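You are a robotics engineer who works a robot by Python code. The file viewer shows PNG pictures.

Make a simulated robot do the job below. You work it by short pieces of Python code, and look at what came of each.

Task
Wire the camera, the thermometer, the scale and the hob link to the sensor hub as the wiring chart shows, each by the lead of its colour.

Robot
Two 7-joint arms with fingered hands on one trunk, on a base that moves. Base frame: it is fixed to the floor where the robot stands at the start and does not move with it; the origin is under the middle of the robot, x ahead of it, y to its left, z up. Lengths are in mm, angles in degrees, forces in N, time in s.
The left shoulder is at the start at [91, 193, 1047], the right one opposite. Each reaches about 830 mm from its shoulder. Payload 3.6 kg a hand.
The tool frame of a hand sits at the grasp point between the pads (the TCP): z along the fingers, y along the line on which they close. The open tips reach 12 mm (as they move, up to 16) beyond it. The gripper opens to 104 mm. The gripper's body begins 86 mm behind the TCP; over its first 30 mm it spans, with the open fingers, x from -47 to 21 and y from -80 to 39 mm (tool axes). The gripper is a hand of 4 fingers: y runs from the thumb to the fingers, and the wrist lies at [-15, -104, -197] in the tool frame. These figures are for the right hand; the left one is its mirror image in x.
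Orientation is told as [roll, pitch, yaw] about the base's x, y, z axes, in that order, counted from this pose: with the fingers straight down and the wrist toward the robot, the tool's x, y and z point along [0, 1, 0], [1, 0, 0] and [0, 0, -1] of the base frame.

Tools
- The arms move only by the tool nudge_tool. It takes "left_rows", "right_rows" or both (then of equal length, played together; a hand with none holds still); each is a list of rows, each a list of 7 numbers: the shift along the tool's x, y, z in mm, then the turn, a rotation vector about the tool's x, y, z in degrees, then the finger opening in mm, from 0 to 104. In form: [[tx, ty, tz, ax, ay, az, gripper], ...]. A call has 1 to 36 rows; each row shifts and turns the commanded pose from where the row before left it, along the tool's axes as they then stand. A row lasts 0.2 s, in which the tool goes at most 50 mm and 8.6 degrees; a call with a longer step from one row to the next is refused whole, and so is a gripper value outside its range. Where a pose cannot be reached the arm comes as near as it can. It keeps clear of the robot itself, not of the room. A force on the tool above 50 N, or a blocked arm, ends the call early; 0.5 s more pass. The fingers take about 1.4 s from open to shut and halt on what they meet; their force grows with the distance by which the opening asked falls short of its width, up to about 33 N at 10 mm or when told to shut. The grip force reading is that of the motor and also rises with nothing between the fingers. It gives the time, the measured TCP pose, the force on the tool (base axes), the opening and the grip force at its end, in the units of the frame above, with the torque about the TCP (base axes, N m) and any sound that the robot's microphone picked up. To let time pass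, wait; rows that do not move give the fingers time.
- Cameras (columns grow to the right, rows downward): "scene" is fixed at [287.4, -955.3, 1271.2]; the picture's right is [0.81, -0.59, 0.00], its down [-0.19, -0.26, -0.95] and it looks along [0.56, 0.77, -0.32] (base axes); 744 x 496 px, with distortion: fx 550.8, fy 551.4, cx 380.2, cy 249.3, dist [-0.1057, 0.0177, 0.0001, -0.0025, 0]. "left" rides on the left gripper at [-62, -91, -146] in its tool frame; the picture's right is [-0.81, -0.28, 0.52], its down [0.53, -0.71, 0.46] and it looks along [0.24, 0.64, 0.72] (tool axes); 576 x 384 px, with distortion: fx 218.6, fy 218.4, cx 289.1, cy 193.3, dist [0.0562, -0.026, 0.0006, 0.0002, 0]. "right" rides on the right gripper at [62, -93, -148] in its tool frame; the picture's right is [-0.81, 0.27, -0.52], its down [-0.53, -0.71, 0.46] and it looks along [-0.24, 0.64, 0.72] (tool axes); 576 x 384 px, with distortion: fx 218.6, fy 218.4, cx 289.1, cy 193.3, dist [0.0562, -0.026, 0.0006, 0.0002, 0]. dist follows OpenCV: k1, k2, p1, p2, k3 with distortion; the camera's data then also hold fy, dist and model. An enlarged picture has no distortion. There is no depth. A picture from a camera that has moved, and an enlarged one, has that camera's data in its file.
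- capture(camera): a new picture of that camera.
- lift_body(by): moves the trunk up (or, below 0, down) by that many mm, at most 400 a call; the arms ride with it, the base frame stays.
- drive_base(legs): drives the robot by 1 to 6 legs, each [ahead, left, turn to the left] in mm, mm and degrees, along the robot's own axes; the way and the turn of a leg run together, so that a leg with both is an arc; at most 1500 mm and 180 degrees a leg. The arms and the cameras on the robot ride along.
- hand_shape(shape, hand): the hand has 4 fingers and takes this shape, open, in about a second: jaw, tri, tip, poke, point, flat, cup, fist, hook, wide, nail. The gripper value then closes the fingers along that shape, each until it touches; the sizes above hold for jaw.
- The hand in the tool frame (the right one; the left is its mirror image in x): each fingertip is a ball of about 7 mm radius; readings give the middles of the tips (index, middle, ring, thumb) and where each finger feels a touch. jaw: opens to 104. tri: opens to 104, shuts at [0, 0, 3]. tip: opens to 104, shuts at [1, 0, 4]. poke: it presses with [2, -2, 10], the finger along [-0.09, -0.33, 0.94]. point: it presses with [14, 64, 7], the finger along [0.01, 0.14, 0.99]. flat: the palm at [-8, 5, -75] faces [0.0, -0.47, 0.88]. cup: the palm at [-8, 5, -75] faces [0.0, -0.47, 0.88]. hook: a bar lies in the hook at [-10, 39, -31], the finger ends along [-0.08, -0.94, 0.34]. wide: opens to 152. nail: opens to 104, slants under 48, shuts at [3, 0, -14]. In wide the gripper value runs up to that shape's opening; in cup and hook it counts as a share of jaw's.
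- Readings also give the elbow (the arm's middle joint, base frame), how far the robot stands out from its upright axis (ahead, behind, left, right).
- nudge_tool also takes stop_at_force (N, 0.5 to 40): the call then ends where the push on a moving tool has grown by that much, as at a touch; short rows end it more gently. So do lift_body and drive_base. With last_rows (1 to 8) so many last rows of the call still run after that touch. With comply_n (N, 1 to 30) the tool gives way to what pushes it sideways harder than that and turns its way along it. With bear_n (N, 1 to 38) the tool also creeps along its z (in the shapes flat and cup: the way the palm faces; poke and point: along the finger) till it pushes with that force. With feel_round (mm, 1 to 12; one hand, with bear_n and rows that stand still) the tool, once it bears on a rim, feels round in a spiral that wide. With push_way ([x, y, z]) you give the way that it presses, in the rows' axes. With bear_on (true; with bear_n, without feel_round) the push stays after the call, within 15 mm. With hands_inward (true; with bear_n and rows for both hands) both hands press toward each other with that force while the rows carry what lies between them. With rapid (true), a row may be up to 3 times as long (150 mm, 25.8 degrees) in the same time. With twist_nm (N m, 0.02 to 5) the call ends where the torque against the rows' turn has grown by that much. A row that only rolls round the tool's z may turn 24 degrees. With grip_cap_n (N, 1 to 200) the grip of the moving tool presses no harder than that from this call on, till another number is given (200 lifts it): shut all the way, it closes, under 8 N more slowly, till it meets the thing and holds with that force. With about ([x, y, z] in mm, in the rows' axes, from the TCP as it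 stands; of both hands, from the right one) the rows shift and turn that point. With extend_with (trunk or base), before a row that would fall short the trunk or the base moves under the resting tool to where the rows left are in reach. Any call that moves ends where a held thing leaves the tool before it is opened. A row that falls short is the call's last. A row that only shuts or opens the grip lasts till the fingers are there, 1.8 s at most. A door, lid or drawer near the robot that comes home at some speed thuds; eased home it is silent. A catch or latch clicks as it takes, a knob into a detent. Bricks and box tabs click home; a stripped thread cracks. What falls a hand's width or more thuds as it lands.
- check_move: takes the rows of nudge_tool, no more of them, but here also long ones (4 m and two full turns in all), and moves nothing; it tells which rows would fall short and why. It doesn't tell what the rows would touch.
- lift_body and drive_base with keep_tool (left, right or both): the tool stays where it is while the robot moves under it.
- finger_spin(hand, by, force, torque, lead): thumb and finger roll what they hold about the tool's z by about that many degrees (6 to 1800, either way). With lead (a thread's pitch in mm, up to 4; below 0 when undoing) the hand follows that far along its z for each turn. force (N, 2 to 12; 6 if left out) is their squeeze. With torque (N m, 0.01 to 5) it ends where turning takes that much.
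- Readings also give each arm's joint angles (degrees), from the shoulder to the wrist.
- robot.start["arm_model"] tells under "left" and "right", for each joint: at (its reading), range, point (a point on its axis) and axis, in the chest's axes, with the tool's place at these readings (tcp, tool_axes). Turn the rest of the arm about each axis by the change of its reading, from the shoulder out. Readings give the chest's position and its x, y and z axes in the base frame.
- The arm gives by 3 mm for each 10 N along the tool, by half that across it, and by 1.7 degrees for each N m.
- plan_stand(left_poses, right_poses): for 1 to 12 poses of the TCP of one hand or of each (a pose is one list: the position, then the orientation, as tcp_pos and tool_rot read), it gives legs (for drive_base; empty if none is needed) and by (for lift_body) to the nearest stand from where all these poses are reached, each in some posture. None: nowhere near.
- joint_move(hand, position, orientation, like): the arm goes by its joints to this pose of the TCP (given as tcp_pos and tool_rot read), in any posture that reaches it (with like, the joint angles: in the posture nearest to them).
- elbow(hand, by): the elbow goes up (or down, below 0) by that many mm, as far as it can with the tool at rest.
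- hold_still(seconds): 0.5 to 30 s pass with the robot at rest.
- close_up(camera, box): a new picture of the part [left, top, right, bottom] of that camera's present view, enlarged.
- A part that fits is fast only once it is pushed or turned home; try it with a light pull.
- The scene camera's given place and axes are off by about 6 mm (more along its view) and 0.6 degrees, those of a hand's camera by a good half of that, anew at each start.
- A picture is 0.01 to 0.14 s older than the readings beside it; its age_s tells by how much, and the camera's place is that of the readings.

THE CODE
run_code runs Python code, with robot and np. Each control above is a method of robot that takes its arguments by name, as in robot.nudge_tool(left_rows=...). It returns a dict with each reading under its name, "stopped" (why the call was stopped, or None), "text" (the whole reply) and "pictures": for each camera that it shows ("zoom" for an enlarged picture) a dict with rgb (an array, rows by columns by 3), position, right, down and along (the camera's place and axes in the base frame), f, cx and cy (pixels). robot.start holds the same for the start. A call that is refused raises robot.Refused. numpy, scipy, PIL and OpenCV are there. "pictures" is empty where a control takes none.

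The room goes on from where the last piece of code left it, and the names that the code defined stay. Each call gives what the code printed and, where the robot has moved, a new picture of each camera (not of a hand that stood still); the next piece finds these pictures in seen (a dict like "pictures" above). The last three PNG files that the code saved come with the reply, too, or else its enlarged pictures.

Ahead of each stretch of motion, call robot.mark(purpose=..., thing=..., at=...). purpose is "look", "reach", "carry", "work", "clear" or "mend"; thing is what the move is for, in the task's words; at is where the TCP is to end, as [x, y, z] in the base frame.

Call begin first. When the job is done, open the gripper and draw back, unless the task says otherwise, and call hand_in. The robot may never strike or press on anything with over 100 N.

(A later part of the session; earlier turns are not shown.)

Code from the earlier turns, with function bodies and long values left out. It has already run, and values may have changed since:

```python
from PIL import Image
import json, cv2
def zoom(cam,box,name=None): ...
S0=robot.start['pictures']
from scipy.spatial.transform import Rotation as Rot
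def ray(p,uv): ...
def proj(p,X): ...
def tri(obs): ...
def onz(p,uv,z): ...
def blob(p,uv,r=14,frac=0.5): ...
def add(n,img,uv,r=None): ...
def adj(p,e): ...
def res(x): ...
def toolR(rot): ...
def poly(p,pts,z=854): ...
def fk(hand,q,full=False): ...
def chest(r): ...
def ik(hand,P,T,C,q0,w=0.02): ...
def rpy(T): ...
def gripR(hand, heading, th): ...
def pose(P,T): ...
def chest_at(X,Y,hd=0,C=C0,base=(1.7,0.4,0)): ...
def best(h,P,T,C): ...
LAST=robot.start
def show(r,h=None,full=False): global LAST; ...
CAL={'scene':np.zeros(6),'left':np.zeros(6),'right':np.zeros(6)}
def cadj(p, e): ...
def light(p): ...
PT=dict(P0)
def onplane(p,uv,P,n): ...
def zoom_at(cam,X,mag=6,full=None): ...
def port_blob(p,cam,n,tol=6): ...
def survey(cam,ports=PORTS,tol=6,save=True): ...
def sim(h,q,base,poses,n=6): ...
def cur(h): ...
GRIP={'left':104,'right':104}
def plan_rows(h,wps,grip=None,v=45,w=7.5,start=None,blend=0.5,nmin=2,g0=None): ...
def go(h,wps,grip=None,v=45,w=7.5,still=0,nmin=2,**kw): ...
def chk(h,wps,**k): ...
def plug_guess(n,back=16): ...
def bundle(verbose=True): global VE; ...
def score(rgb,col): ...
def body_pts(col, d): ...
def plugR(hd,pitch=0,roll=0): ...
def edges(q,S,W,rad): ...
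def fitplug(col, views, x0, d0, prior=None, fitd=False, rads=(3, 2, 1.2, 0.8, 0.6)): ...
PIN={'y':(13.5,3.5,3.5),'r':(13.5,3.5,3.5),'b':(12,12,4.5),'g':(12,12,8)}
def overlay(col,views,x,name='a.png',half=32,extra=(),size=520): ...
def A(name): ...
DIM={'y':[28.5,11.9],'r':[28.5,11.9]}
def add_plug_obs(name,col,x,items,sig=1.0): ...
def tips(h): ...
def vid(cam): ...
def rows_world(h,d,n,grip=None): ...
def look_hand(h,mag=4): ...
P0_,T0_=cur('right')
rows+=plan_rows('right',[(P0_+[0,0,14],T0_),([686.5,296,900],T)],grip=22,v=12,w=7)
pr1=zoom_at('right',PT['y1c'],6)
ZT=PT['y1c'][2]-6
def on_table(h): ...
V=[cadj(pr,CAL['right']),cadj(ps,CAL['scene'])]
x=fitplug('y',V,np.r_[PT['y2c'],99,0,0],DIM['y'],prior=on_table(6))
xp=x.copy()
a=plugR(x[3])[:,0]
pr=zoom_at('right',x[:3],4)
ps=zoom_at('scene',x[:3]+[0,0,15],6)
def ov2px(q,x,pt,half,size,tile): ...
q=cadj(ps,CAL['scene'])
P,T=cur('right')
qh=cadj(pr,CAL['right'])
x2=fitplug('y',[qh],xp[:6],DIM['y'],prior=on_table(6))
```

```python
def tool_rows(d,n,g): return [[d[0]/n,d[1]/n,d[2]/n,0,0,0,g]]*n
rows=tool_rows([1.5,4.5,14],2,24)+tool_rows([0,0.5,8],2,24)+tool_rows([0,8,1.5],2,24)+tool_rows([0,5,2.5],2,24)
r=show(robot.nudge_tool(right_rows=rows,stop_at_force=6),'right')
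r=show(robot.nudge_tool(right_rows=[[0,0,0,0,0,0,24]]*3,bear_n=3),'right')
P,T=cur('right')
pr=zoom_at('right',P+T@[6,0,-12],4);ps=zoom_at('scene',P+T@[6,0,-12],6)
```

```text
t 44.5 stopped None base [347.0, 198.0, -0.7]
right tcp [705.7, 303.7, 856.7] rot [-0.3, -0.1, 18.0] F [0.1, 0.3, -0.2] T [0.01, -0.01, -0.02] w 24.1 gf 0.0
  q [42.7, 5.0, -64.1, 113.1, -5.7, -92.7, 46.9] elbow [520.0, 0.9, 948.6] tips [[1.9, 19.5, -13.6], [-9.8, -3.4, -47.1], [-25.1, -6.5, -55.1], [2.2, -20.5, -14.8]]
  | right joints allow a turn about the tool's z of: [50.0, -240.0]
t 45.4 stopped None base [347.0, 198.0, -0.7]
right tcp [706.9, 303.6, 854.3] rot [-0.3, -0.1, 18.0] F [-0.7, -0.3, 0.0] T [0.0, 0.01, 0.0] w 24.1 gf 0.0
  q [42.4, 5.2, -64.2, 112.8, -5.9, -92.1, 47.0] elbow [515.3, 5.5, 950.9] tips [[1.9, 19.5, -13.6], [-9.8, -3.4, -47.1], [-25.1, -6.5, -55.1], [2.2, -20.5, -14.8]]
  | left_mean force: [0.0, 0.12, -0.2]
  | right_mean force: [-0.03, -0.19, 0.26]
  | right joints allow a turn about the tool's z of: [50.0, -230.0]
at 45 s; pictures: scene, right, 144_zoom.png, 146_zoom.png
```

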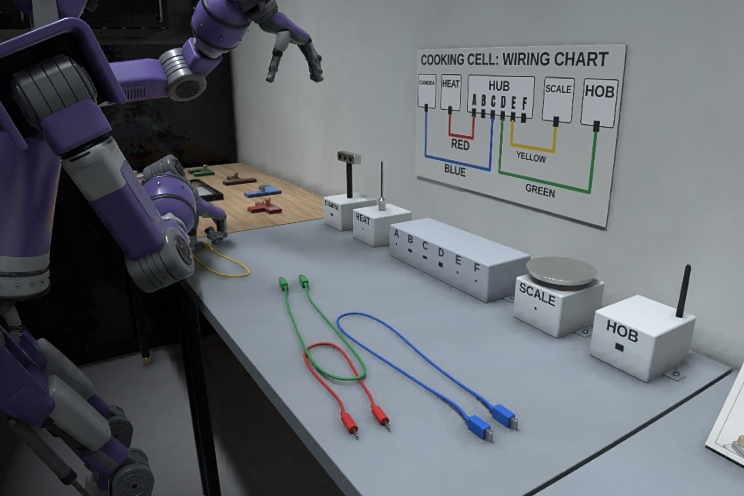

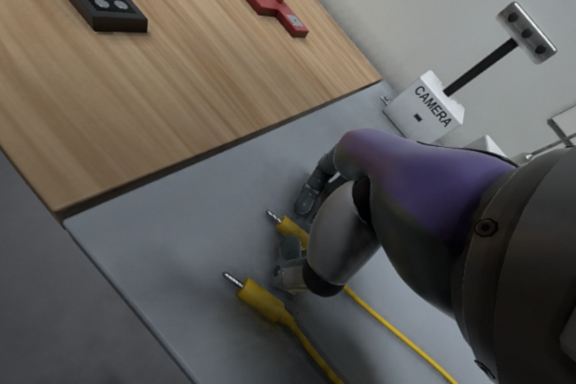

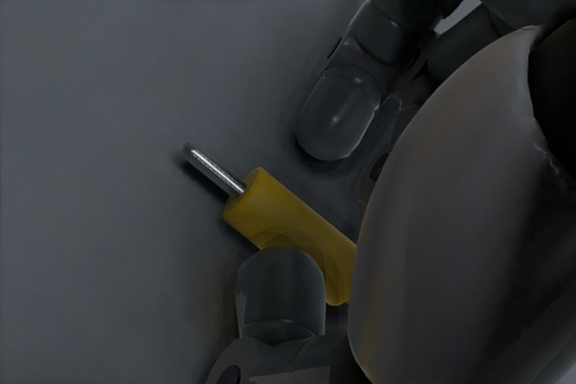

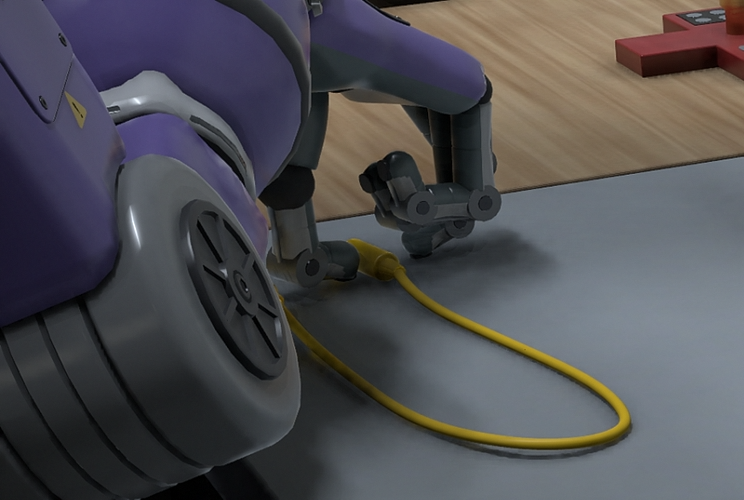

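```python
V=[cadj(pr,CAL['right'])]
c0=P+T@[6,-5,0];c0[2]=ZT+6
x=fitplug('y',V,np.r_[c0,100,0,0],DIM['y'],prior=on_table(6));print(x,fitplug.n,T.T@(x[:3]-P));overlay('y',V+[cadj(ps,CAL['scene'])],x,extra=tips('right')[[0,3]])
```

```text
[697.49 307.36 866.92  99.15   0.01  -0.    28.5   11.9 ] [70] [  6.42  -7.76 -12.67]
at 45 s; pictures: a.png
```

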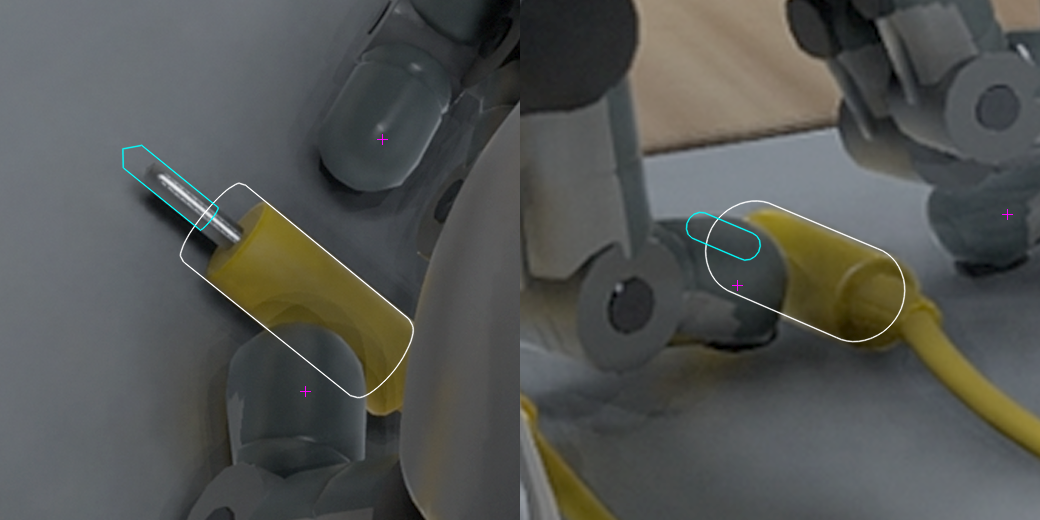

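```python
RADS=(6,4,3,2,1.2,0.8,0.6)
x=fitplug('y',V,np.r_[c0-T[:,0]*4,99,0,0],DIM['y'],prior=on_table(6),rads=RADS);print(x,fitplug.n,T.T@(x[:3]-P))
T2=gripR('right',x[3]-1,0);P2=x[:3]-T2[:,0]*(2.3+3)+T2[:,1]*3.5;P2[2]=P[2]
print(P2)
rows=plan_rows('right',[(P2,T2)],grip=24,v=4,w=5)+[[0,0,0,0,0,0,24]]*3
r=show(robot.nudge_tool(right_rows=rows,bear_n=3),'right')
r=show(robot.nudge_tool(right_rows=[[0,0,0,0,0,0,0]],bear_n=3,grip_cap_n=5),'right');GRIP['right']=0
P,T=cur('right')
pr=zoom_at('right',P+T@[6,0,-12],4);ps=zoom_at('scene',P+T@[6,0,-12],6)
```

```text
[698.11 303.49 866.92  98.99   0.01  -0.    28.5   11.9 ] [91] [  2.55  -8.37 -12.65]
[702.31 298.73 854.3 ]
t 47.2 stopped None base [347.0, 198.0, -0.7]
right tcp [701.4, 299.1, 853.4] rot [0.2, 0.1, 8.2] F [-0.8, 0.6, 4.8] T [0.0, -0.07, 0.01] w 23.8 gf 0.0
  q [39.7, 2.7, -64.0, 112.4, -12.7, -96.7, 53.3] elbow [502.0, 19.8, 946.7] tips [[1.9, 19.5, -13.6], [-9.8, -3.4, -47.1], [-25.1, -6.5, -55.1], [2.2, -20.5, -14.8]]
  | left_mean force: [0.01, 0.28, -0.17]
  | right_mean force: [0.08, 0.77, 3.52]
  | right_touch: [[6.1, 14.7, -7.3], -, -, -]
  | right joints allow a turn about the tool's z of: [40.0, -250.0]
t 48.5 stopped None base [347.0, 198.0, -0.7]
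right tcp [701.0, 299.6, 853.5] rot [0.0, 0.3, 8.2] F [-0.2, -0.4, 2.5] T [0.01, 0.01, -0.03] w 9.2 gf 4.9
  q [39.8, 2.7, -63.9, 112.3, -12.6, -96.8, 53.3] elbow [502.0, 19.8, 946.7] tips [[4.4, 10.7, -15.2], [-8.9, -4.8, -49.8], [-24.3, -7.8, -56.6], [2.9, -13.3, -15.8]]
  | right_touch: [[4.9, 8.1, -10.3], -, -, [3.0, -6.9, -14.4]]
  | right joints allow a turn about the tool's z of: [40.0, -250.0]
at 49 s; pictures: scene, right, 151_zoom.png, 153_zoom.png
```

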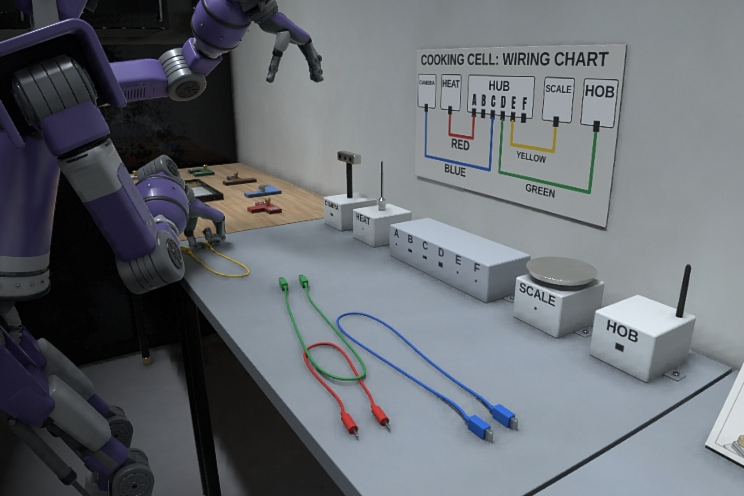

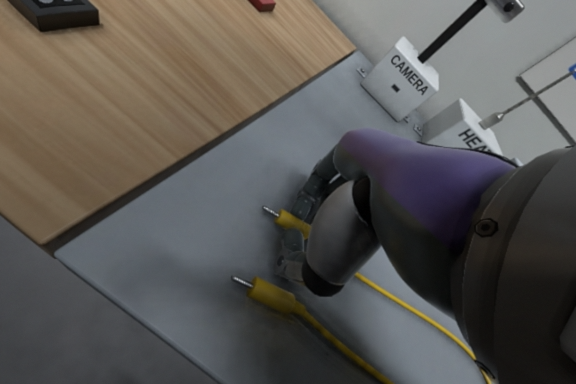

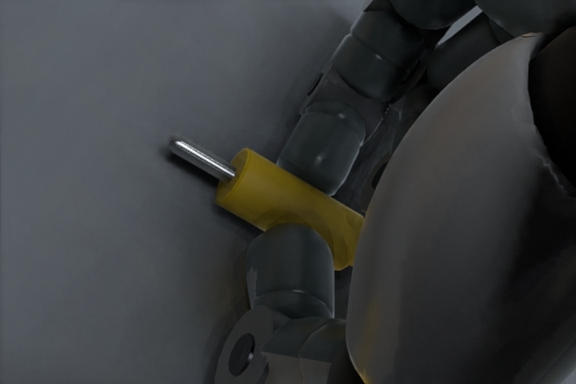

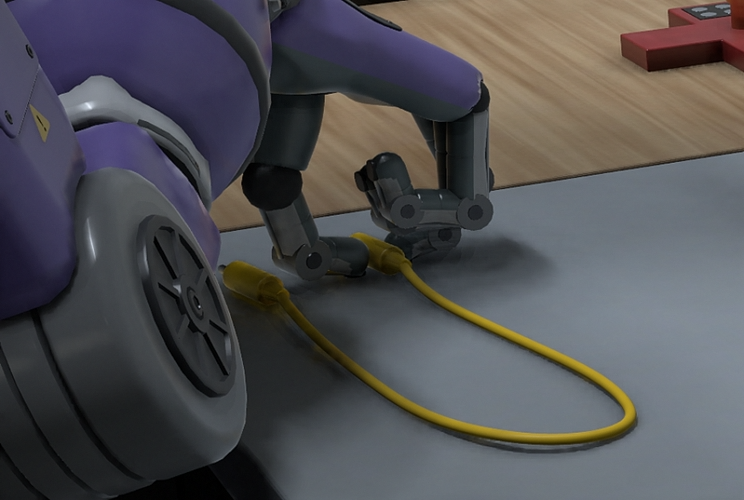

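```python
robot.mark(purpose='carry',thing='yellow lead',at=[970,-245,882])
r=show(robot.nudge_tool(right_rows=[[0,0,0,0,0,0,0]]*2+tool_rows([0,0,-32],4,0),grip_cap_n=14),'right')
P,T=cur('right')
pr=zoom_at('right',P+T@[10,0,-12],5);ps=zoom_at('scene',P+T@[6,0,-12],6)
def inhand_prior(h,hy=None):
    P,T=cur(h);tp=np.array(LAST[h+'_fingertips']);ym=(tp[0,1]+tp[3,1])/2;xm=(tp[0,0]+tp[3,0])/2
    def f(x):
        c=T.T@(x[:3]-P);a=T.T@plugR(*x[3:6])[:,0];t=(xm-c[0])/a[0];g=c+a*t
        return [(g[1]-ym)/1.0,(g[2]+13)/2.0]
    return f
V=[cadj(pr,CAL['right']),cadj(ps,CAL['scene'])]
x=fitplug('y',V,np.r_[P+T@[5,-1,-13],98,0,0],DIM['y'],prior=inhand_prior('right'),rads=RADS);print(x,fitplug.n,fitplug.sd,T.T@(x[:3]-P));overlay('y',V,x,extra=tips('right')[[0,3]],size=640)
```

```text
t 50.1 stopped None base [347.0, 198.0, -0.7]
right tcp [699.9, 298.8, 884.7] rot [0.1, 0.3, 8.2] F [0.9, 0.0, -0.4] T [-0.02, 0.03, -0.02] w 6.8 gf 14.0
  q [41.3, 0.9, -62.6, 116.0, -11.8, -102.4, 50.9] elbow [512.8, 25.7, 948.5] tips [[4.2, 8.9, -13.2], [-9.2, -2.4, -59.0], [-24.8, -5.5, -66.0], [1.6, -12.2, -16.8]]
  | right_touch: [[3.1, 4.9, -12.8], -, -, [3.1, -6.7, -14.5]]
  | right joints allow a turn about the tool's z of: [30.0, -250.0]
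[697.75 303.05 896.7  101.85   2.14   0.    28.5   11.9 ] [112, 9] [0.55 0.22 0.75 2.24 3.25 0.01] [  4.53  -1.58 -11.98]
at 50 s; pictures: scene, right, a.png
```

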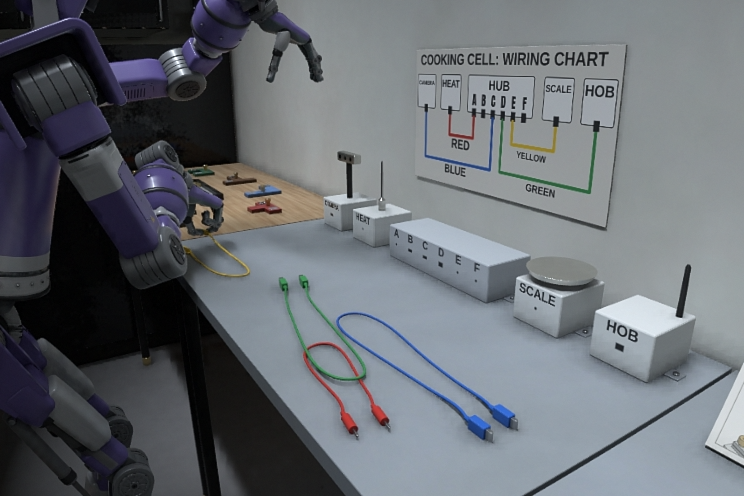

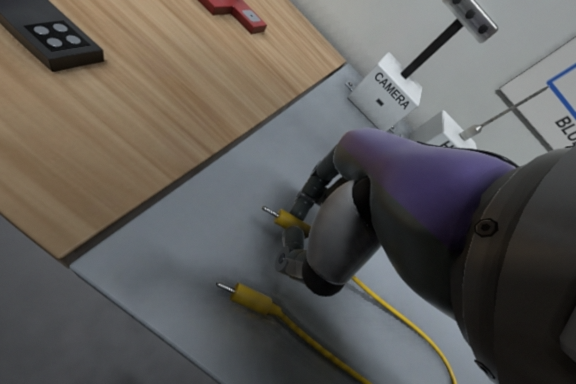

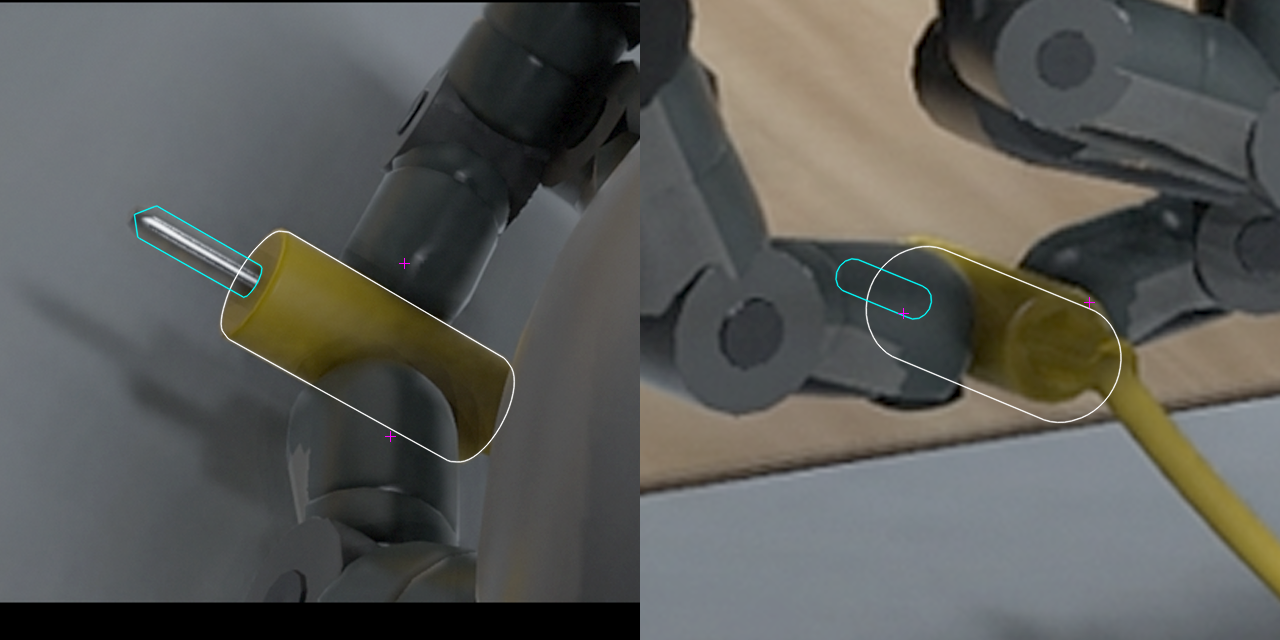

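```python
xin=x.copy()
q=np.array(LAST['right_joint angles'])
for b in [(400,100),(420,100),(420,40),(440,100),(440,0),(420,100,-15)]:
    q2=sim('right',q,b,[('pre',[900,-238,884],gripR('right',-4,0)),('E',[976,-245,883],gripR('right',-4,0))],n=4)
for b in [(420,-80),(440,-50),(420,-20,-15)]:
    sim('right',q2,b,[('scale',[962,-442,883],gripR('right',-4,0))],n=3)
print(robot.plan_stand(right_poses=[pose([976,-245,883],gripR('right',-4,0))])['text'])
print(robot.plan_stand(right_poses=[pose([1060,-245,1100],gripR('right',-4,0))])['text'])
```

```text
(400, 100) pre maxerr 0.0 minmargin 0 [  49.    9.   -2.   88.  -31. -114.   78.] elbow [ 621. -139.  980.] min z 943
(400, 100) E maxerr 0.0 minmargin 3 [  64.    6.   -0.   62.  -34. -103.   82.] elbow [ 683. -124. 1032.] min z 990
(420, 100) pre maxerr 0.0 minmargin 0 [  46.    7.    0.   94.  -34. -115.   75.] elbow [ 625. -131.  969.] min z 941
(420, 100) E maxerr 0.0 minmargin 2 [  60.    4.    3.   70.  -37. -105.   78.] elbow [ 687. -117. 1014.] min z 978
(420, 40) pre maxerr 0.0 minmargin 0 [  46.   -3.   -0.   94.  -45. -115.   74.] elbow [ 626. -134.  967.] min z 939
(420, 40) E maxerr 0.0 minmargin 2 [  60.   -5.    5.   71.  -46. -106.   79.] elbow [ 687. -129. 1014.] min z 977
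(440, 100) pre maxerr 0.0 minmargin 0 [  43.    5.    3.   99.  -38. -115.   72.] elbow [ 630. -120.  959.] min z 937
(440, 100) E maxerr 0.0 minmargin 2 [  56.    2.    6.   77.  -41. -106.   74.] elbow [ 692. -107. 1000.] min z 968
(440, 0) pre maxerr 0.0 minmargin 0 [  42.  -11.   -1.   99.  -53. -115.   73.] elbow [ 628. -134.  963.] min z 937
(440, 0) E maxerr 0.0 minmargin 2 [  56.  -11.    5.   77.  -52. -108.   78.] elbow [ 689. -136. 1004.] min z 972
(420, 100, -15) pre maxerr 0.0 minmargin 1 [  57.    2.  -20.   79.  -26. -113.   84.] elbow [ 615. -154. 1001.] min z 949
(420, 100, -15) E maxerr 0.0 minmargin 5 [ 73.  -4. -18.  47. -25. -99.  89.] elbow [ 679. -138. 1069.] min z 1013
(420, -80) scale maxerr 0.0 minmargin 6 [  57.   13.   -6.   74.  -25. -109.   82.] elbow [ 674. -339. 1010.] min z 1010
(440, -50) scale maxerr 0.0 minmargin 6 [  54.   16.   -3.   79.  -23. -109.   80.] elbow [ 676. -328. 1001.] min z 1001
(420, -20, -15) scale maxerr 0.0 minmargin 17 [ 73.   4. -15.  48. -23. -95.  83.] elbow [ 668. -299. 1066.] min z 1066
legs: [[75.0, -75.0, 0.0]]
by: -100.0
legs: [[225.0, -150.0, 0.0]]
by: 0.0
at 50 s; pictures: scene
```

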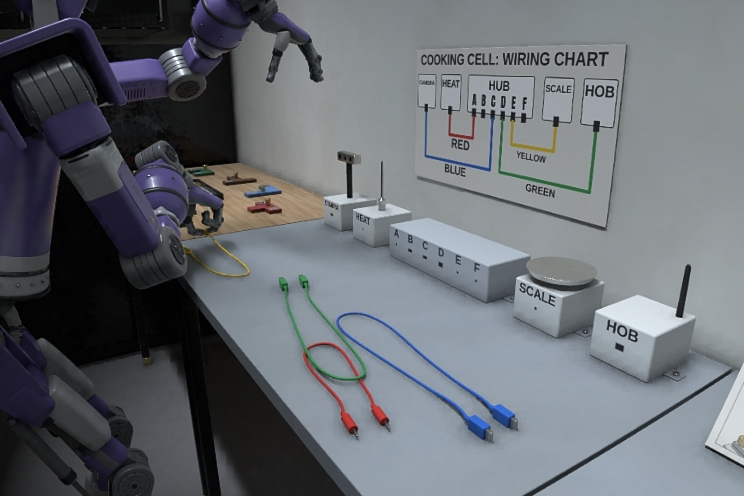

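```python
ZT=860.8
sc=cadj(seen['scene'],CAL['scene'])
for uv in [(160,246),(250,372),(345,494),(735,370)]: print('table',onz(sc,uv,ZT))
for uv in [(52,200),(52,270),(40,300),(35,335),(60,380),(110,410),(135,440),(150,470),(125,110)]:
    print(uv,[onplane(sc,uv,np.array([0,y,0.]),np.array([0,1,0.])) for y in(198,80)])
p=robot.close_up(camera='scene',box=[0,200,330,496])['pictures']['zoom']
Image.fromarray((255*(p['rgb']/255.)**0.55).astype(np.uint8)).save('a.png')
print(LAST['stands out'])
```

```text
table [608.84 378.14 860.8 ]
table [ 548.47 -293.89  860.8 ]
table [ 527.45 -572.03  860.8 ]
table [1106.22 -718.74  860.8 ]
(52, 200) [array([ 378.96,  198.  , 1042.68]), array([ 370.33,   80.  , 1065.77])]
(52, 270) [array([356.58, 198.  , 908.29]), array([350.26,  80.  , 945.23])]
(40, 300) [array([325.35, 198.  , 853.45]), array([322.24,  80.  , 896.04])]
(35, 335) [array([303.43, 198.  , 784.65]), array([302.58,  80.  , 834.33])]
(60, 380) [array([328.93, 198.  , 675.09]), array([325.46,  80.  , 736.06])]
(110, 410) [array([410.7 , 198.  , 572.04]), array([398.79,  80.  , 643.63])]
(135, 440) [array([449.02, 198.  , 476.74]), array([433.17,  80.  , 558.15])]
(150, 470) [array([468.24, 198.  , 382.64]), array([450.41,  80.  , 473.74])]
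(125, 110) [array([ 531.38,  198.  , 1197.34]), array([ 507.05,   80.  , 1204.49])]
[623.0, 260.0, 272.0, 260.0]
at 50 s; pictures: a.png
```

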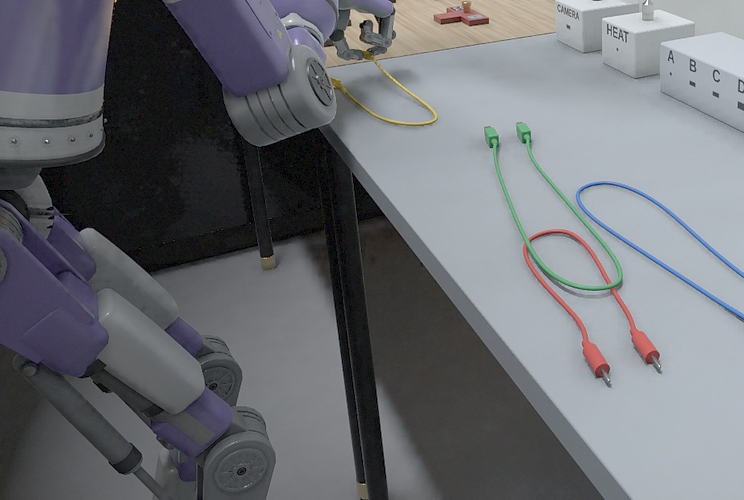

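```python
print('left leg',onz(cadj(p,CAL['scene']),(362,494),0),onz(cadj(p,CAL['scene']),(268,266),0))
print('right legs',[onz(cadj(S0['right'],CAL['right']),uv,0) for uv in[(224,299),(240,307),(27,189),(8,179)]],onz(cadj(S0['left'],CAL['left']),(566,238),0))
P,T=cur('right')
# first the arm swings the plug forward and turns it, the base then brings it along the row of ports
mid=np.array([830,60,915.])
chk('right',[(P+[40,-30,25],gripR('right',75,0)),(mid,gripR('right',15,0)),([850,-120,905],gripR('right',-4,0))])
```

```text
left leg [649.47 443.49   0.  ] [ 727.74 1434.72    0.  ]
right legs [array([ 585.83, -638.47,    0.  ]), array([ 583.79, -736.35,    0.  ]), array([652.05, 350.93,   0.  ]), array([652.66, 429.45,   0.  ])] [ 581.76 -634.91    0.  ]
every row is in reach
right fingertips at the last pose, as now bent (base frame): [[855.0, -129.0, 918.0], [842.0, -117.0, 963.0], [826.0, -113.0, 970.0], [854.0, -108.0, 920.0]]
at 50 s; pictures: scene
```

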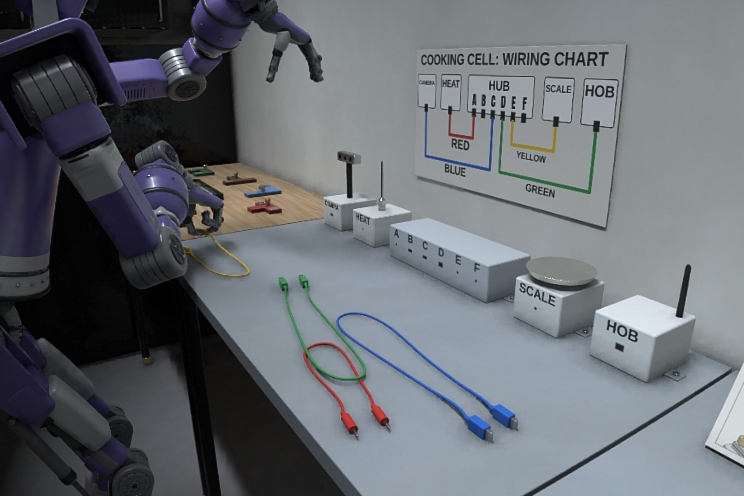

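```python
def drive_to(X,Y,H=0,**k):
    x,y,h=LAST['robot x, y, heading'];d=Rot.from_euler('z',-h,degrees=True).apply([X-x,Y-y,0]);dh=H-h
    if abs(dh)<1.5: dh=0
    if dh:
        a=np.radians(dh);M=np.array([[np.sin(a)/a,-(1-np.cos(a))/a],[(1-np.cos(a))/a,np.sin(a)/a]]);d=np.linalg.solve(M,d[:2])
    return show(robot.drive_base(legs=[[float(d[0]),float(d[1]),float(dh)]],**k))
r=drive_to(415,85)
P,T=cur('right')
wps=[([870,110,915],gripR('right',55,0)),([895,-60,915],gripR('right',10,0)),([885,-238,892],gripR('right',-7,0))]
chk('right',wps)
```

```text
t 52.3 stopped None base [413.1, 84.3, -0.7]
left tcp [959.5, 63.8, 1248.2] rot [-0.2, 0.1, -0.6] F [-0.7, -0.2, 0.3] T [-0.01, 0.0, -0.02] w 103.8 gf 0.0
  q [111.4, 5.5, -48.5, 83.9, 44.8, -114.9, 53.8] elbow [778.1, 284.8, 1258.2] tips [[-5.7, 57.8, 3.2], [10.3, 59.4, 3.9], [27.9, 59.6, 0.0], [0.0, -59.6, 1.7]]
right tcp [768.5, 186.3, 885.2] rot [0.0, 0.3, 8.2] F [0.3, 0.5, 0.9] T [-0.04, 0.01, 0.0] w 6.8 gf 13.5
  q [41.2, 0.9, -62.6, 116.0, -11.9, -102.5, 51.0] elbow [581.4, -86.0, 946.3] tips [[4.2, 8.9, -13.2], [-9.2, -2.4, -59.0], [-24.8, -5.5, -66.0], [1.6, -12.2, -16.8]]
  | right_touch: [[3.2, 3.3, -12.9], -, -, [2.9, -6.8, -14.6]]
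every row is in reach
right fingertips at the last pose, as now bent (base frame): [[889.0, -247.0, 905.0], [877.0, -235.0, 950.0], [862.0, -230.0, 957.0], [890.0, -226.0, 907.0]]
at 52 s; pictures: scene, right, left
```

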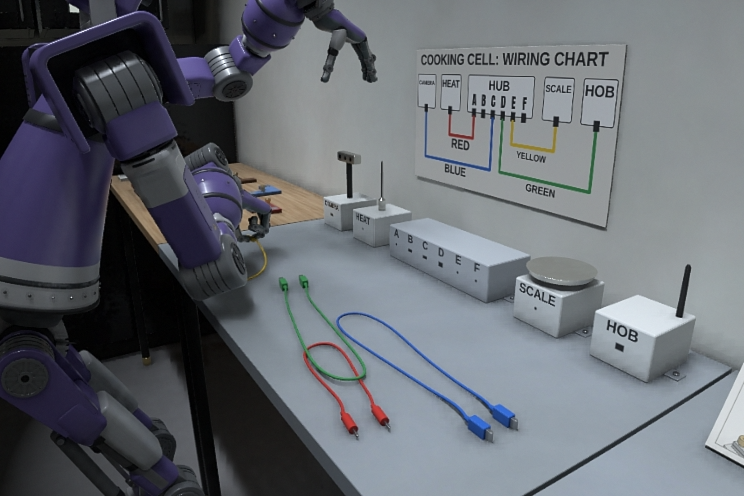

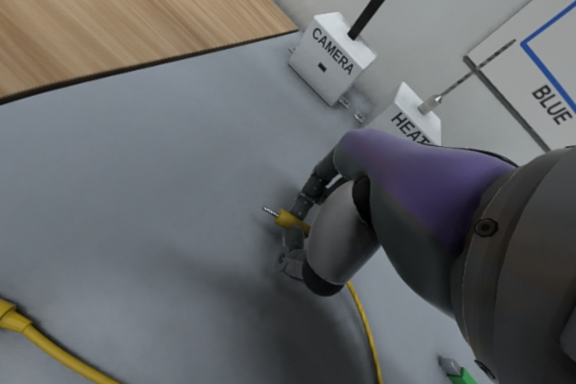

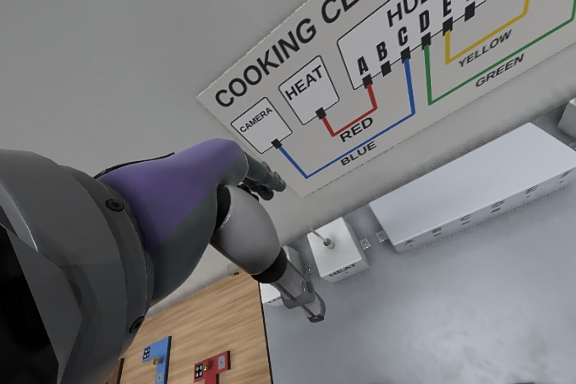

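```python
survey('right',save=False);survey('left',save=False)
r=go('right',wps,v=40,w=7,still=1)
print(survey('right'));bundle()
P,T=cur('right')
pr=zoom_at('right',P+T@[10,0,-12],5);ps=zoom_at('scene',P+T@[6,0,-12],6)
V=[cadj(pr,CAL['right']),cadj(ps,CAL['scene'])]
x=fitplug('y',V,np.r_[P+T@[5,-1,-13],-4,0,0],DIM['y'],prior=inhand_prior('right'),rads=RADS);print(x,fitplug.n,fitplug.sd,T.T@(x[:3]-P));overlay('y',V,x,extra=tips('right')[[0,3]],size=640)
```

```text
t 56.7 stopped None base [413.1, 84.2, -0.7]
right tcp [885.8, -236.4, 890.5] rot [0.0, 0.3, -96.8] F [0.2, 0.1, -1.0] T [0.02, 0.01, 0.03] w 6.5 gf 14.0
  q [46.4, -1.1, 5.1, 95.4, -44.5, -113.9, 70.9] elbow [621.2, -101.9, 967.6] tips [[5.0, 9.5, -14.0], [-9.2, -2.4, -59.0], [-25.3, -3.3, -65.7], [2.5, -11.8, -15.3]]
  | right_touch: [[3.9, 4.6, -12.3], -, -, [3.0, -7.5, -14.7]]
  | right joints allow a turn about the tool's z of: [120.0, -290.0]
4
cost 48.2 n 106
scene [ 1.92  1.27 13.54  0.25  0.37  0.19] sd [1.01 1.23 1.   0.06 0.05 0.07]
left [-1.15 -0.82 -9.75  0.06  0.26 -0.11] sd [0.65 0.82 0.63 0.07 0.06 0.05]
right [ 0.29  1.72  2.07 -0.28 -0.35  0.05] sd [0.54 0.57 0.63 0.05 0.04 0.04]
A [1009.95  -38.08  895.46] sd [0.35 0.4  0.91]
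B [1006.32  -90.04  895.5 ] sd [0.34 0.39 0.91]
C [1002.72 -141.94  895.5 ] sd [0.34 0.39 0.91]
D [ 999.15 -193.75  895.52] sd [0.34 0.37 0.91]
E [ 995.5  -245.77  895.54] sd [0.36 0.38 0.91]
F [ 991.94 -297.66  895.55] sd [0.38 0.39 0.9 ]
heat [1019.95  106.68  895.38] sd [0.39 0.41 0.9 ]
scale [ 982.2  -442.32  895.32] sd [0.46 0.38 0.92]
cam [1031.    266.33  895.49] sd [0.5  0.46 0.91]
hob [ 971.25 -602.01  895.37] sd [0.58 0.42 0.95]
worst [('heat', 'left52.3', array([ 1.2, -0.4])), ('E', 'left14.7', array([ 1. , -1.2])), ('D', 'left52.3', array([-1.1,  0.2]))]
view error rms [0.2  0.35 0.24 0.06 0.06 0.03]
[ 892.62 -235.11  902.18   -4.25   -0.22   -0.     28.5    11.9 ] [117, 19] [0.16 0.2  0.29 1.26 1.82 0.01] [  6.62  -2.15 -11.67]
at 57 s; pictures: scene, right, survey_right.png, a.png
```

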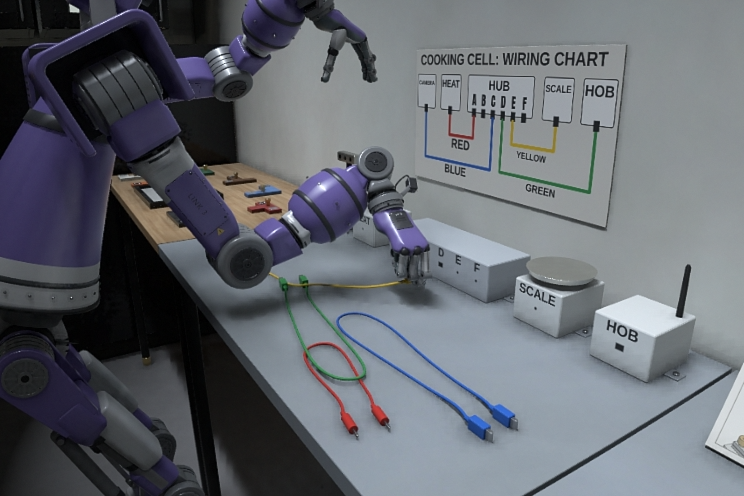

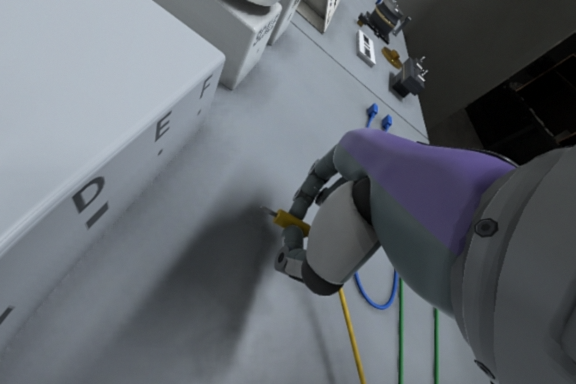

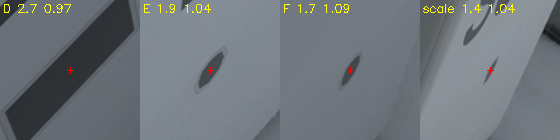

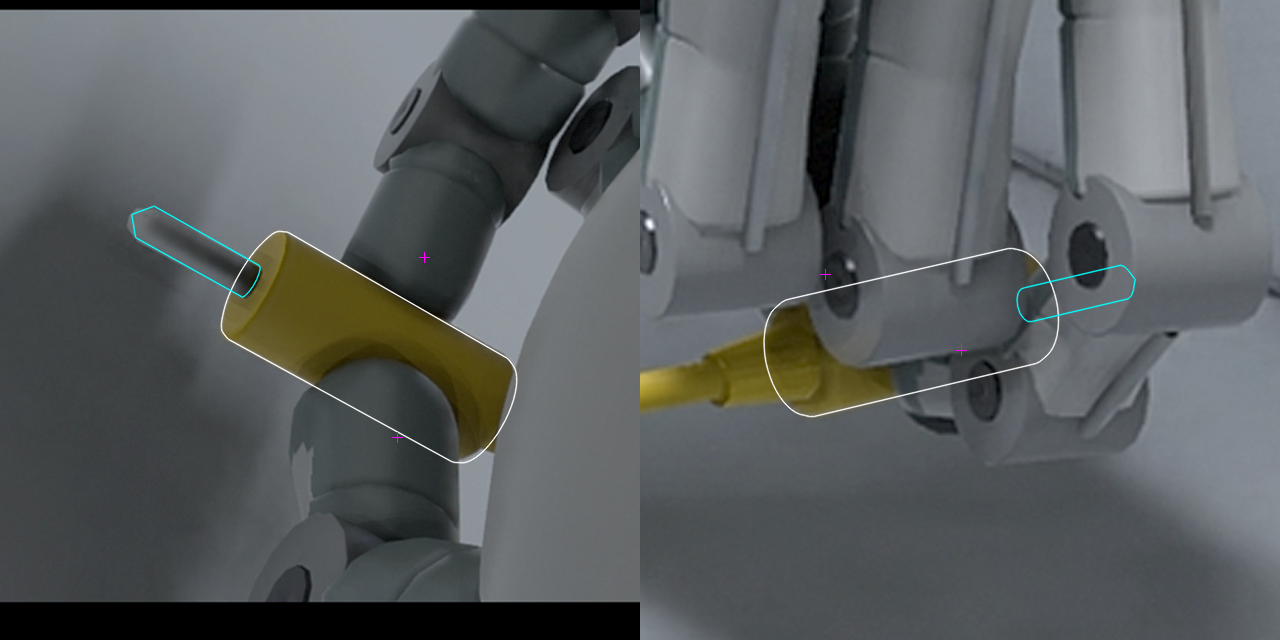

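```python
print(PT['y1c'])
q=V[1]
for nm,pt,yy in[('index PIP front',(1272,270),44),('index PIP back face centre',(1088,255),44),('index DIP front',(1150,410),29),('DIP back centre',(985,390),29)]:
    X=onplane(q,ov2px(q,x,pt,32,640,1),P+T[:,1]*yy,T[:,1]);print(nm,T.T@(X-P))
p=zoom_at('scene',P+T@[0,0,-80],3)
q=cadj(p,CAL['scene']);im=(255*(p['rgb']/255.)**0.7).astype(np.uint8)
for yy,c in((44,(255,0,0)),(0,(255,255,0)),(-40,(0,255,255))):
    a=proj(q,[P+T@[21,yy,0],P+T@[21,yy,-130]]).astype(int);cv2.line(im,tuple(a[0]),tuple(a[1]),c,1)
Image.fromarray(im).save('a.png')
p=robot.close_up(camera='scene',box=[230,235,380,335])['pictures']['zoom'];Image.fromarray(p['rgb']).save('b.png')
p=robot.capture(camera='left')['pictures']['left'];Image.fromarray(p['rgb']).save('c.png')
```

```text
[647.23 295.4  866.42]
index PIP front [ 17.58  44.   -31.87]
index PIP back face centre [ -3.79  44.   -37.49]
index DIP front [ 14.27  29.   -12.72]
DIP back centre [ -5.13  29.   -18.68]
at 57 s; pictures: a.png, b.png, c.png
```

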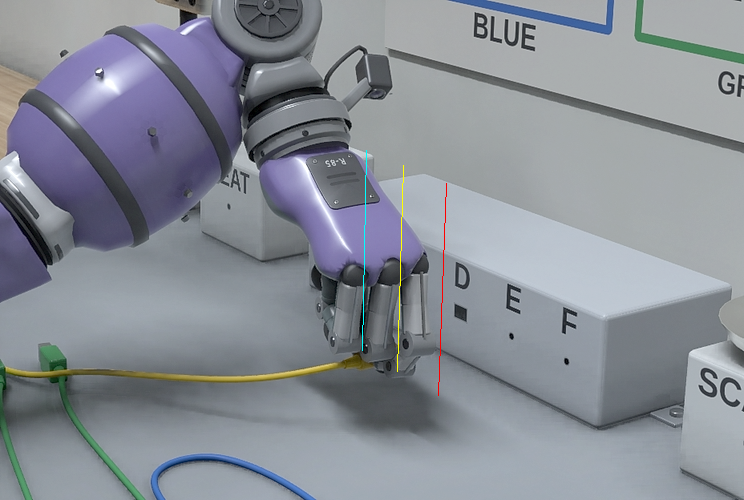

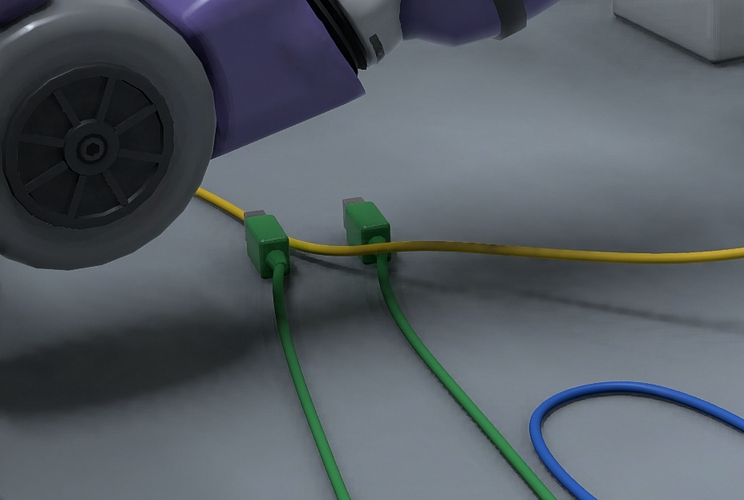

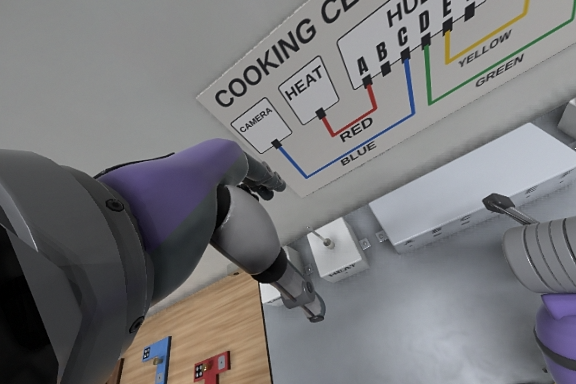

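```python
PIN['y']=PIN['r']=(14,3.5,3.5)
d=PT['A']-PT['hob'];HD=-np.degrees(np.arctan2(d[0],d[1]));nface=plugR(HD)[:,0];tface=plugR(HD)[:,1];print(HD)
def to_hand(h,x):
    P,T=cur(h);return dict(c=T.T@(x[:3]-P),R=T.T@plugR(*x[3:6]),d=x[6:].copy())
def from_hand(h,g):
    P,T=cur(h);e=Rot.from_matrix(T@g['R']).as_euler('ZYX',degrees=True)
    return np.r_[P+T@g['c'],e[0],-e[1],e[2],g['d']]
def port_pose(h,col,g,port,gap,roll=0):
    P,T=cur(h)
    if col in'yr':
        a=T@g['R'][:,0];ax=np.cross(a,nface);Td=Rot.from_rotvec(ax/np.linalg.norm(ax)*np.arcsin(np.linalg.norm(ax))).as_matrix()@T if a@nface>0.5 else None
    else: Td=plugR(HD,0,roll)@g['R'].T
    return PT[port]-nface*(g['d'][0]/2+PIN[col][0]+gap)-Td@g['c'],Td
def tip_err(col,x,port):
    R=plugR(*x[3:6]);e=x[:3]+R[:,0]*(x[6]/2+PIN[col][0])-PT[port]
    return np.array([e@nface,e@tface,e[2],x[3]-HD,x[4],x[5]])
G=to_hand('right',x)
Pd,Td=port_pose('right','y',G,'E',4);print(Pd,rpy(Td))
r=go('right',[(Pd-nface*15,Td),(Pd,Td)],v=18,still=2)
def measure(h,col,g,use_scene=True,prior=None,name='a.png',extra=(),rads=(3,2,1.2,0.8,0.6)):
    x0=from_hand(h,g);a=plugR(*x0[3:6])[:,0]
    V=[cadj(zoom_at(h,x0[:3]+a*6,5),CAL[h])]
    if use_scene: V.append(cadj(zoom_at('scene',x0[:3],6),CAL['scene']))
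    x=fitplug(col,V,x0[:6],x0[6:],prior=prior or inhand_prior(h),rads=rads)
    overlay(col,V,x,name,extra=extra,size=640,half=36);measure.V=V
    print('plug',x[:6],'n',fitplug.n,'sd',fitplug.sd,'in hand',to_hand(h,x)['c'])
    return x
x=measure('right','y',G,extra=[PT['E']]);print('tip err (in, left, up, yaw, pitch)',tip_err('y',x,'E'),tip_err('y',from_hand('right',G),'E'))
```

```text
-3.925434945249275
[ 956.56 -244.89  883.83] [  0.22   0.31 -96.47]
t 58.2 stopped None base [413.1, 84.2, -0.7]
right tcp [957.8, -246.6, 884.5] rot [0.0, 0.2, -96.8] F [0.4, -0.2, -0.5] T [0.0, -0.01, -0.01] w 6.5 gf 14.0
  q [59.0, -0.4, 6.7, 72.9, -43.2, -105.8, 77.1] elbow [678.1, -108.9, 1011.1] tips [[5.0, 9.5, -14.0], [-9.2, -2.4, -59.0], [-25.3, -3.3, -65.7], [2.5, -11.8, -15.3]]
  | left_mean force: [-0.48, 0.12, 0.4]
  | right_mean force: [0.1, -0.04, 0.3]
  | right_touch: [[3.6, 4.8, -13.1], -, -, [2.7, -7.3, -14.0]]
  | right joints allow a turn about the tool's z of: [50.0, -190.0]
plug [ 963.42 -245.49  895.75   -3.05    1.61   -0.1 ] n [117, 22] sd [0.21 0.25 0.39 1.57 2.36 0.01] in hand [  5.45  -1.81 -11.24]
tip err (in, left, up, yaw, pitch) [-3.79 -1.49  1.    0.88  1.61 -0.1 ] [-2.59 -1.8   0.53 -0.32 -0.22 -0.1 ]
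at 59 s; pictures: scene, right, a.png
```

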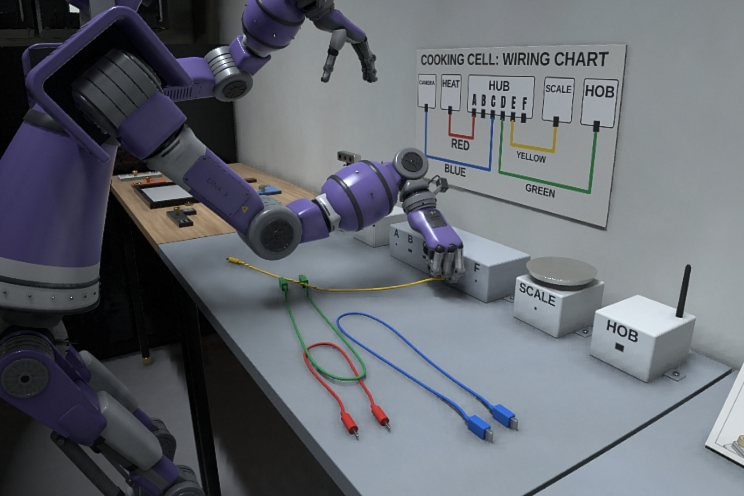

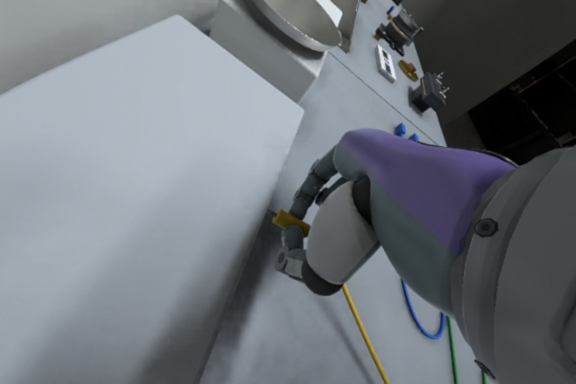

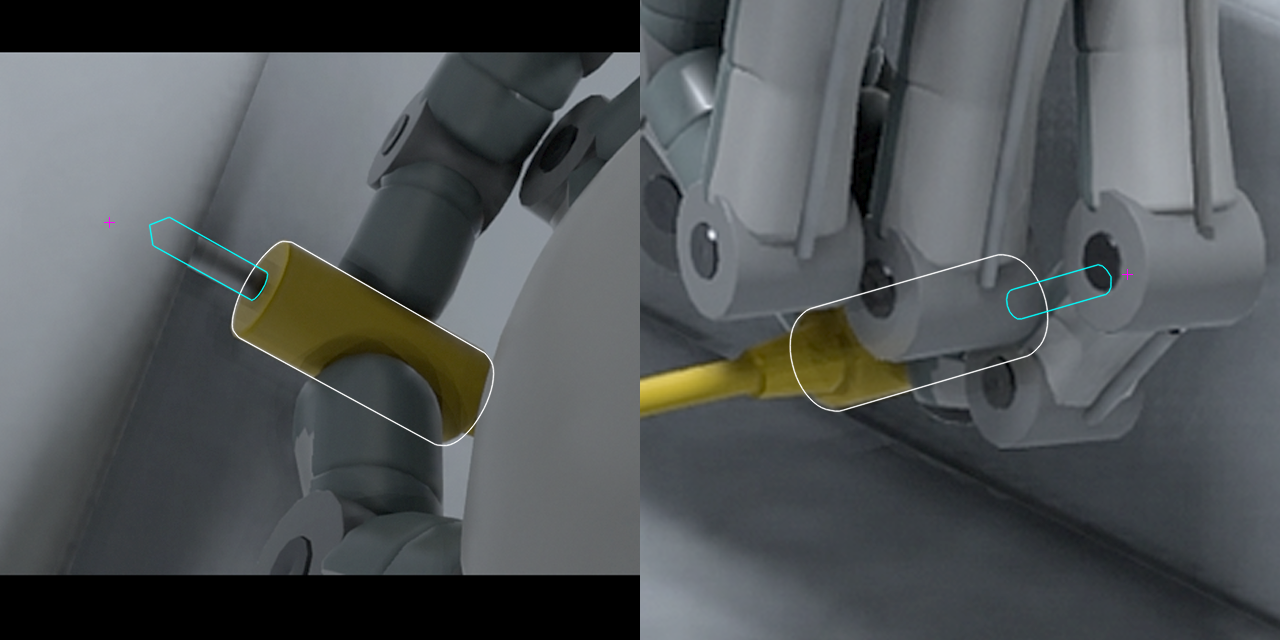

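```python
for i in range(3):
    c=robot.capture(camera='right');p=c['pictures']['right'];P,T=cur('right')
    print(c.keys() if i==0 else '',p['position'],T.T@(p['position']-P),T.T@p['along'])
print(seen['right']['position'],T.T@(seen['right']['position']-P))
print(measure.V[0]['position'])
pts=fk('right',LAST['right_joint angles']);C=chest(LAST);print(C[0]+C[1]@pts[0],P)
```

```text
dict_keys(['stopped', 'text', 'taken', 'pictures']) [1029.3 -161.7 1030.1] [  60.94  -93.28 -145.28] [-0.24  0.65  0.72]
 [1029.3 -161.7 1030.1] [  60.94  -93.28 -145.28] [-0.24  0.65  0.72]
 [1029.3 -161.7 1030.1] [  60.94  -93.28 -145.28] [-0.24  0.65  0.72]
[1029.3 -161.7 1030.1] [  60.94  -93.28 -145.28]
[1027.74 -161.79 1027.96]
[ 957.8  -246.85  884.47] [ 957.8 -246.6  884.5]
at 59 s; pictures: none, as the robot has not moved
```

```python
def pv(d): return nface*d[0]+tface*d[1]+np.array([0,0,d[2]])
def Fp(h):
    f=np.array(LAST.get(h+'_mean force',LAST[h+'_wrist_force']));return np.array([f@nface,f@tface,f[2]])
robot.mark(purpose='work',thing='yellow lead',at=[float(v) for v in Pd+nface*18])
rows=rows_world('right',pv([1,1.6,-0.7]),1)+rows_world('right',pv([2,0,0]),2)+rows_world('right',pv([16,0,0]),8)
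r=show(robot.nudge_tool(right_rows=rows,stop_at_force=6),'right')
x=measure('right','y',G,extra=[PT['E']]);print('tip err',tip_err('y',x,'E'),'F',Fp('right'))
```

```text
t 61.8 stopped stopped in row 11 (right hand): the force on the tool changed by as much as was asked; the commanded pose now lies on the row's line, as far along as the tool got base [413.2, 84.2, -0.7]
right tcp [970.5, -245.5, 882.8] rot [0.2, 0.1, -96.6] F [-2.7, 0.2, 0.3] T [-0.02, -0.01, 0.03] w 6.4 gf 13.8
  q [61.5, -0.5, 6.8, 68.4, -43.2, -104.2, 78.6] elbow [686.1, -109.6, 1017.5] tips [[5.0, 9.5, -14.0], [-9.2, -2.4, -59.0], [-25.3, -3.3, -65.7], [4.6, -12.1, -14.1]]
  | right_touch: [[3.9, 3.8, -12.8], -, -, [4.2, -6.9, -13.9]]
  | right joints allow a turn about the tool's z of: [40.0, -190.0]
  | stopped in row 11 (right hand): the force on the tool changed by as much as was asked; the commanded pose now lies on the row's line, as far along as the tool got
plug [ 976.32 -244.8   895.92   -6.64    1.06   -0.21] n [59, 18] sd [0.25 0.28 0.37 1.84 2.25 0.01] in hand [  5.75  -1.38 -13.1 ]
tip err [ 9.01 -1.69  0.9  -2.71  1.06 -0.21] F [-2.71  0.01  0.3 ]
at 62 s; pictures: scene, right, a.png
```

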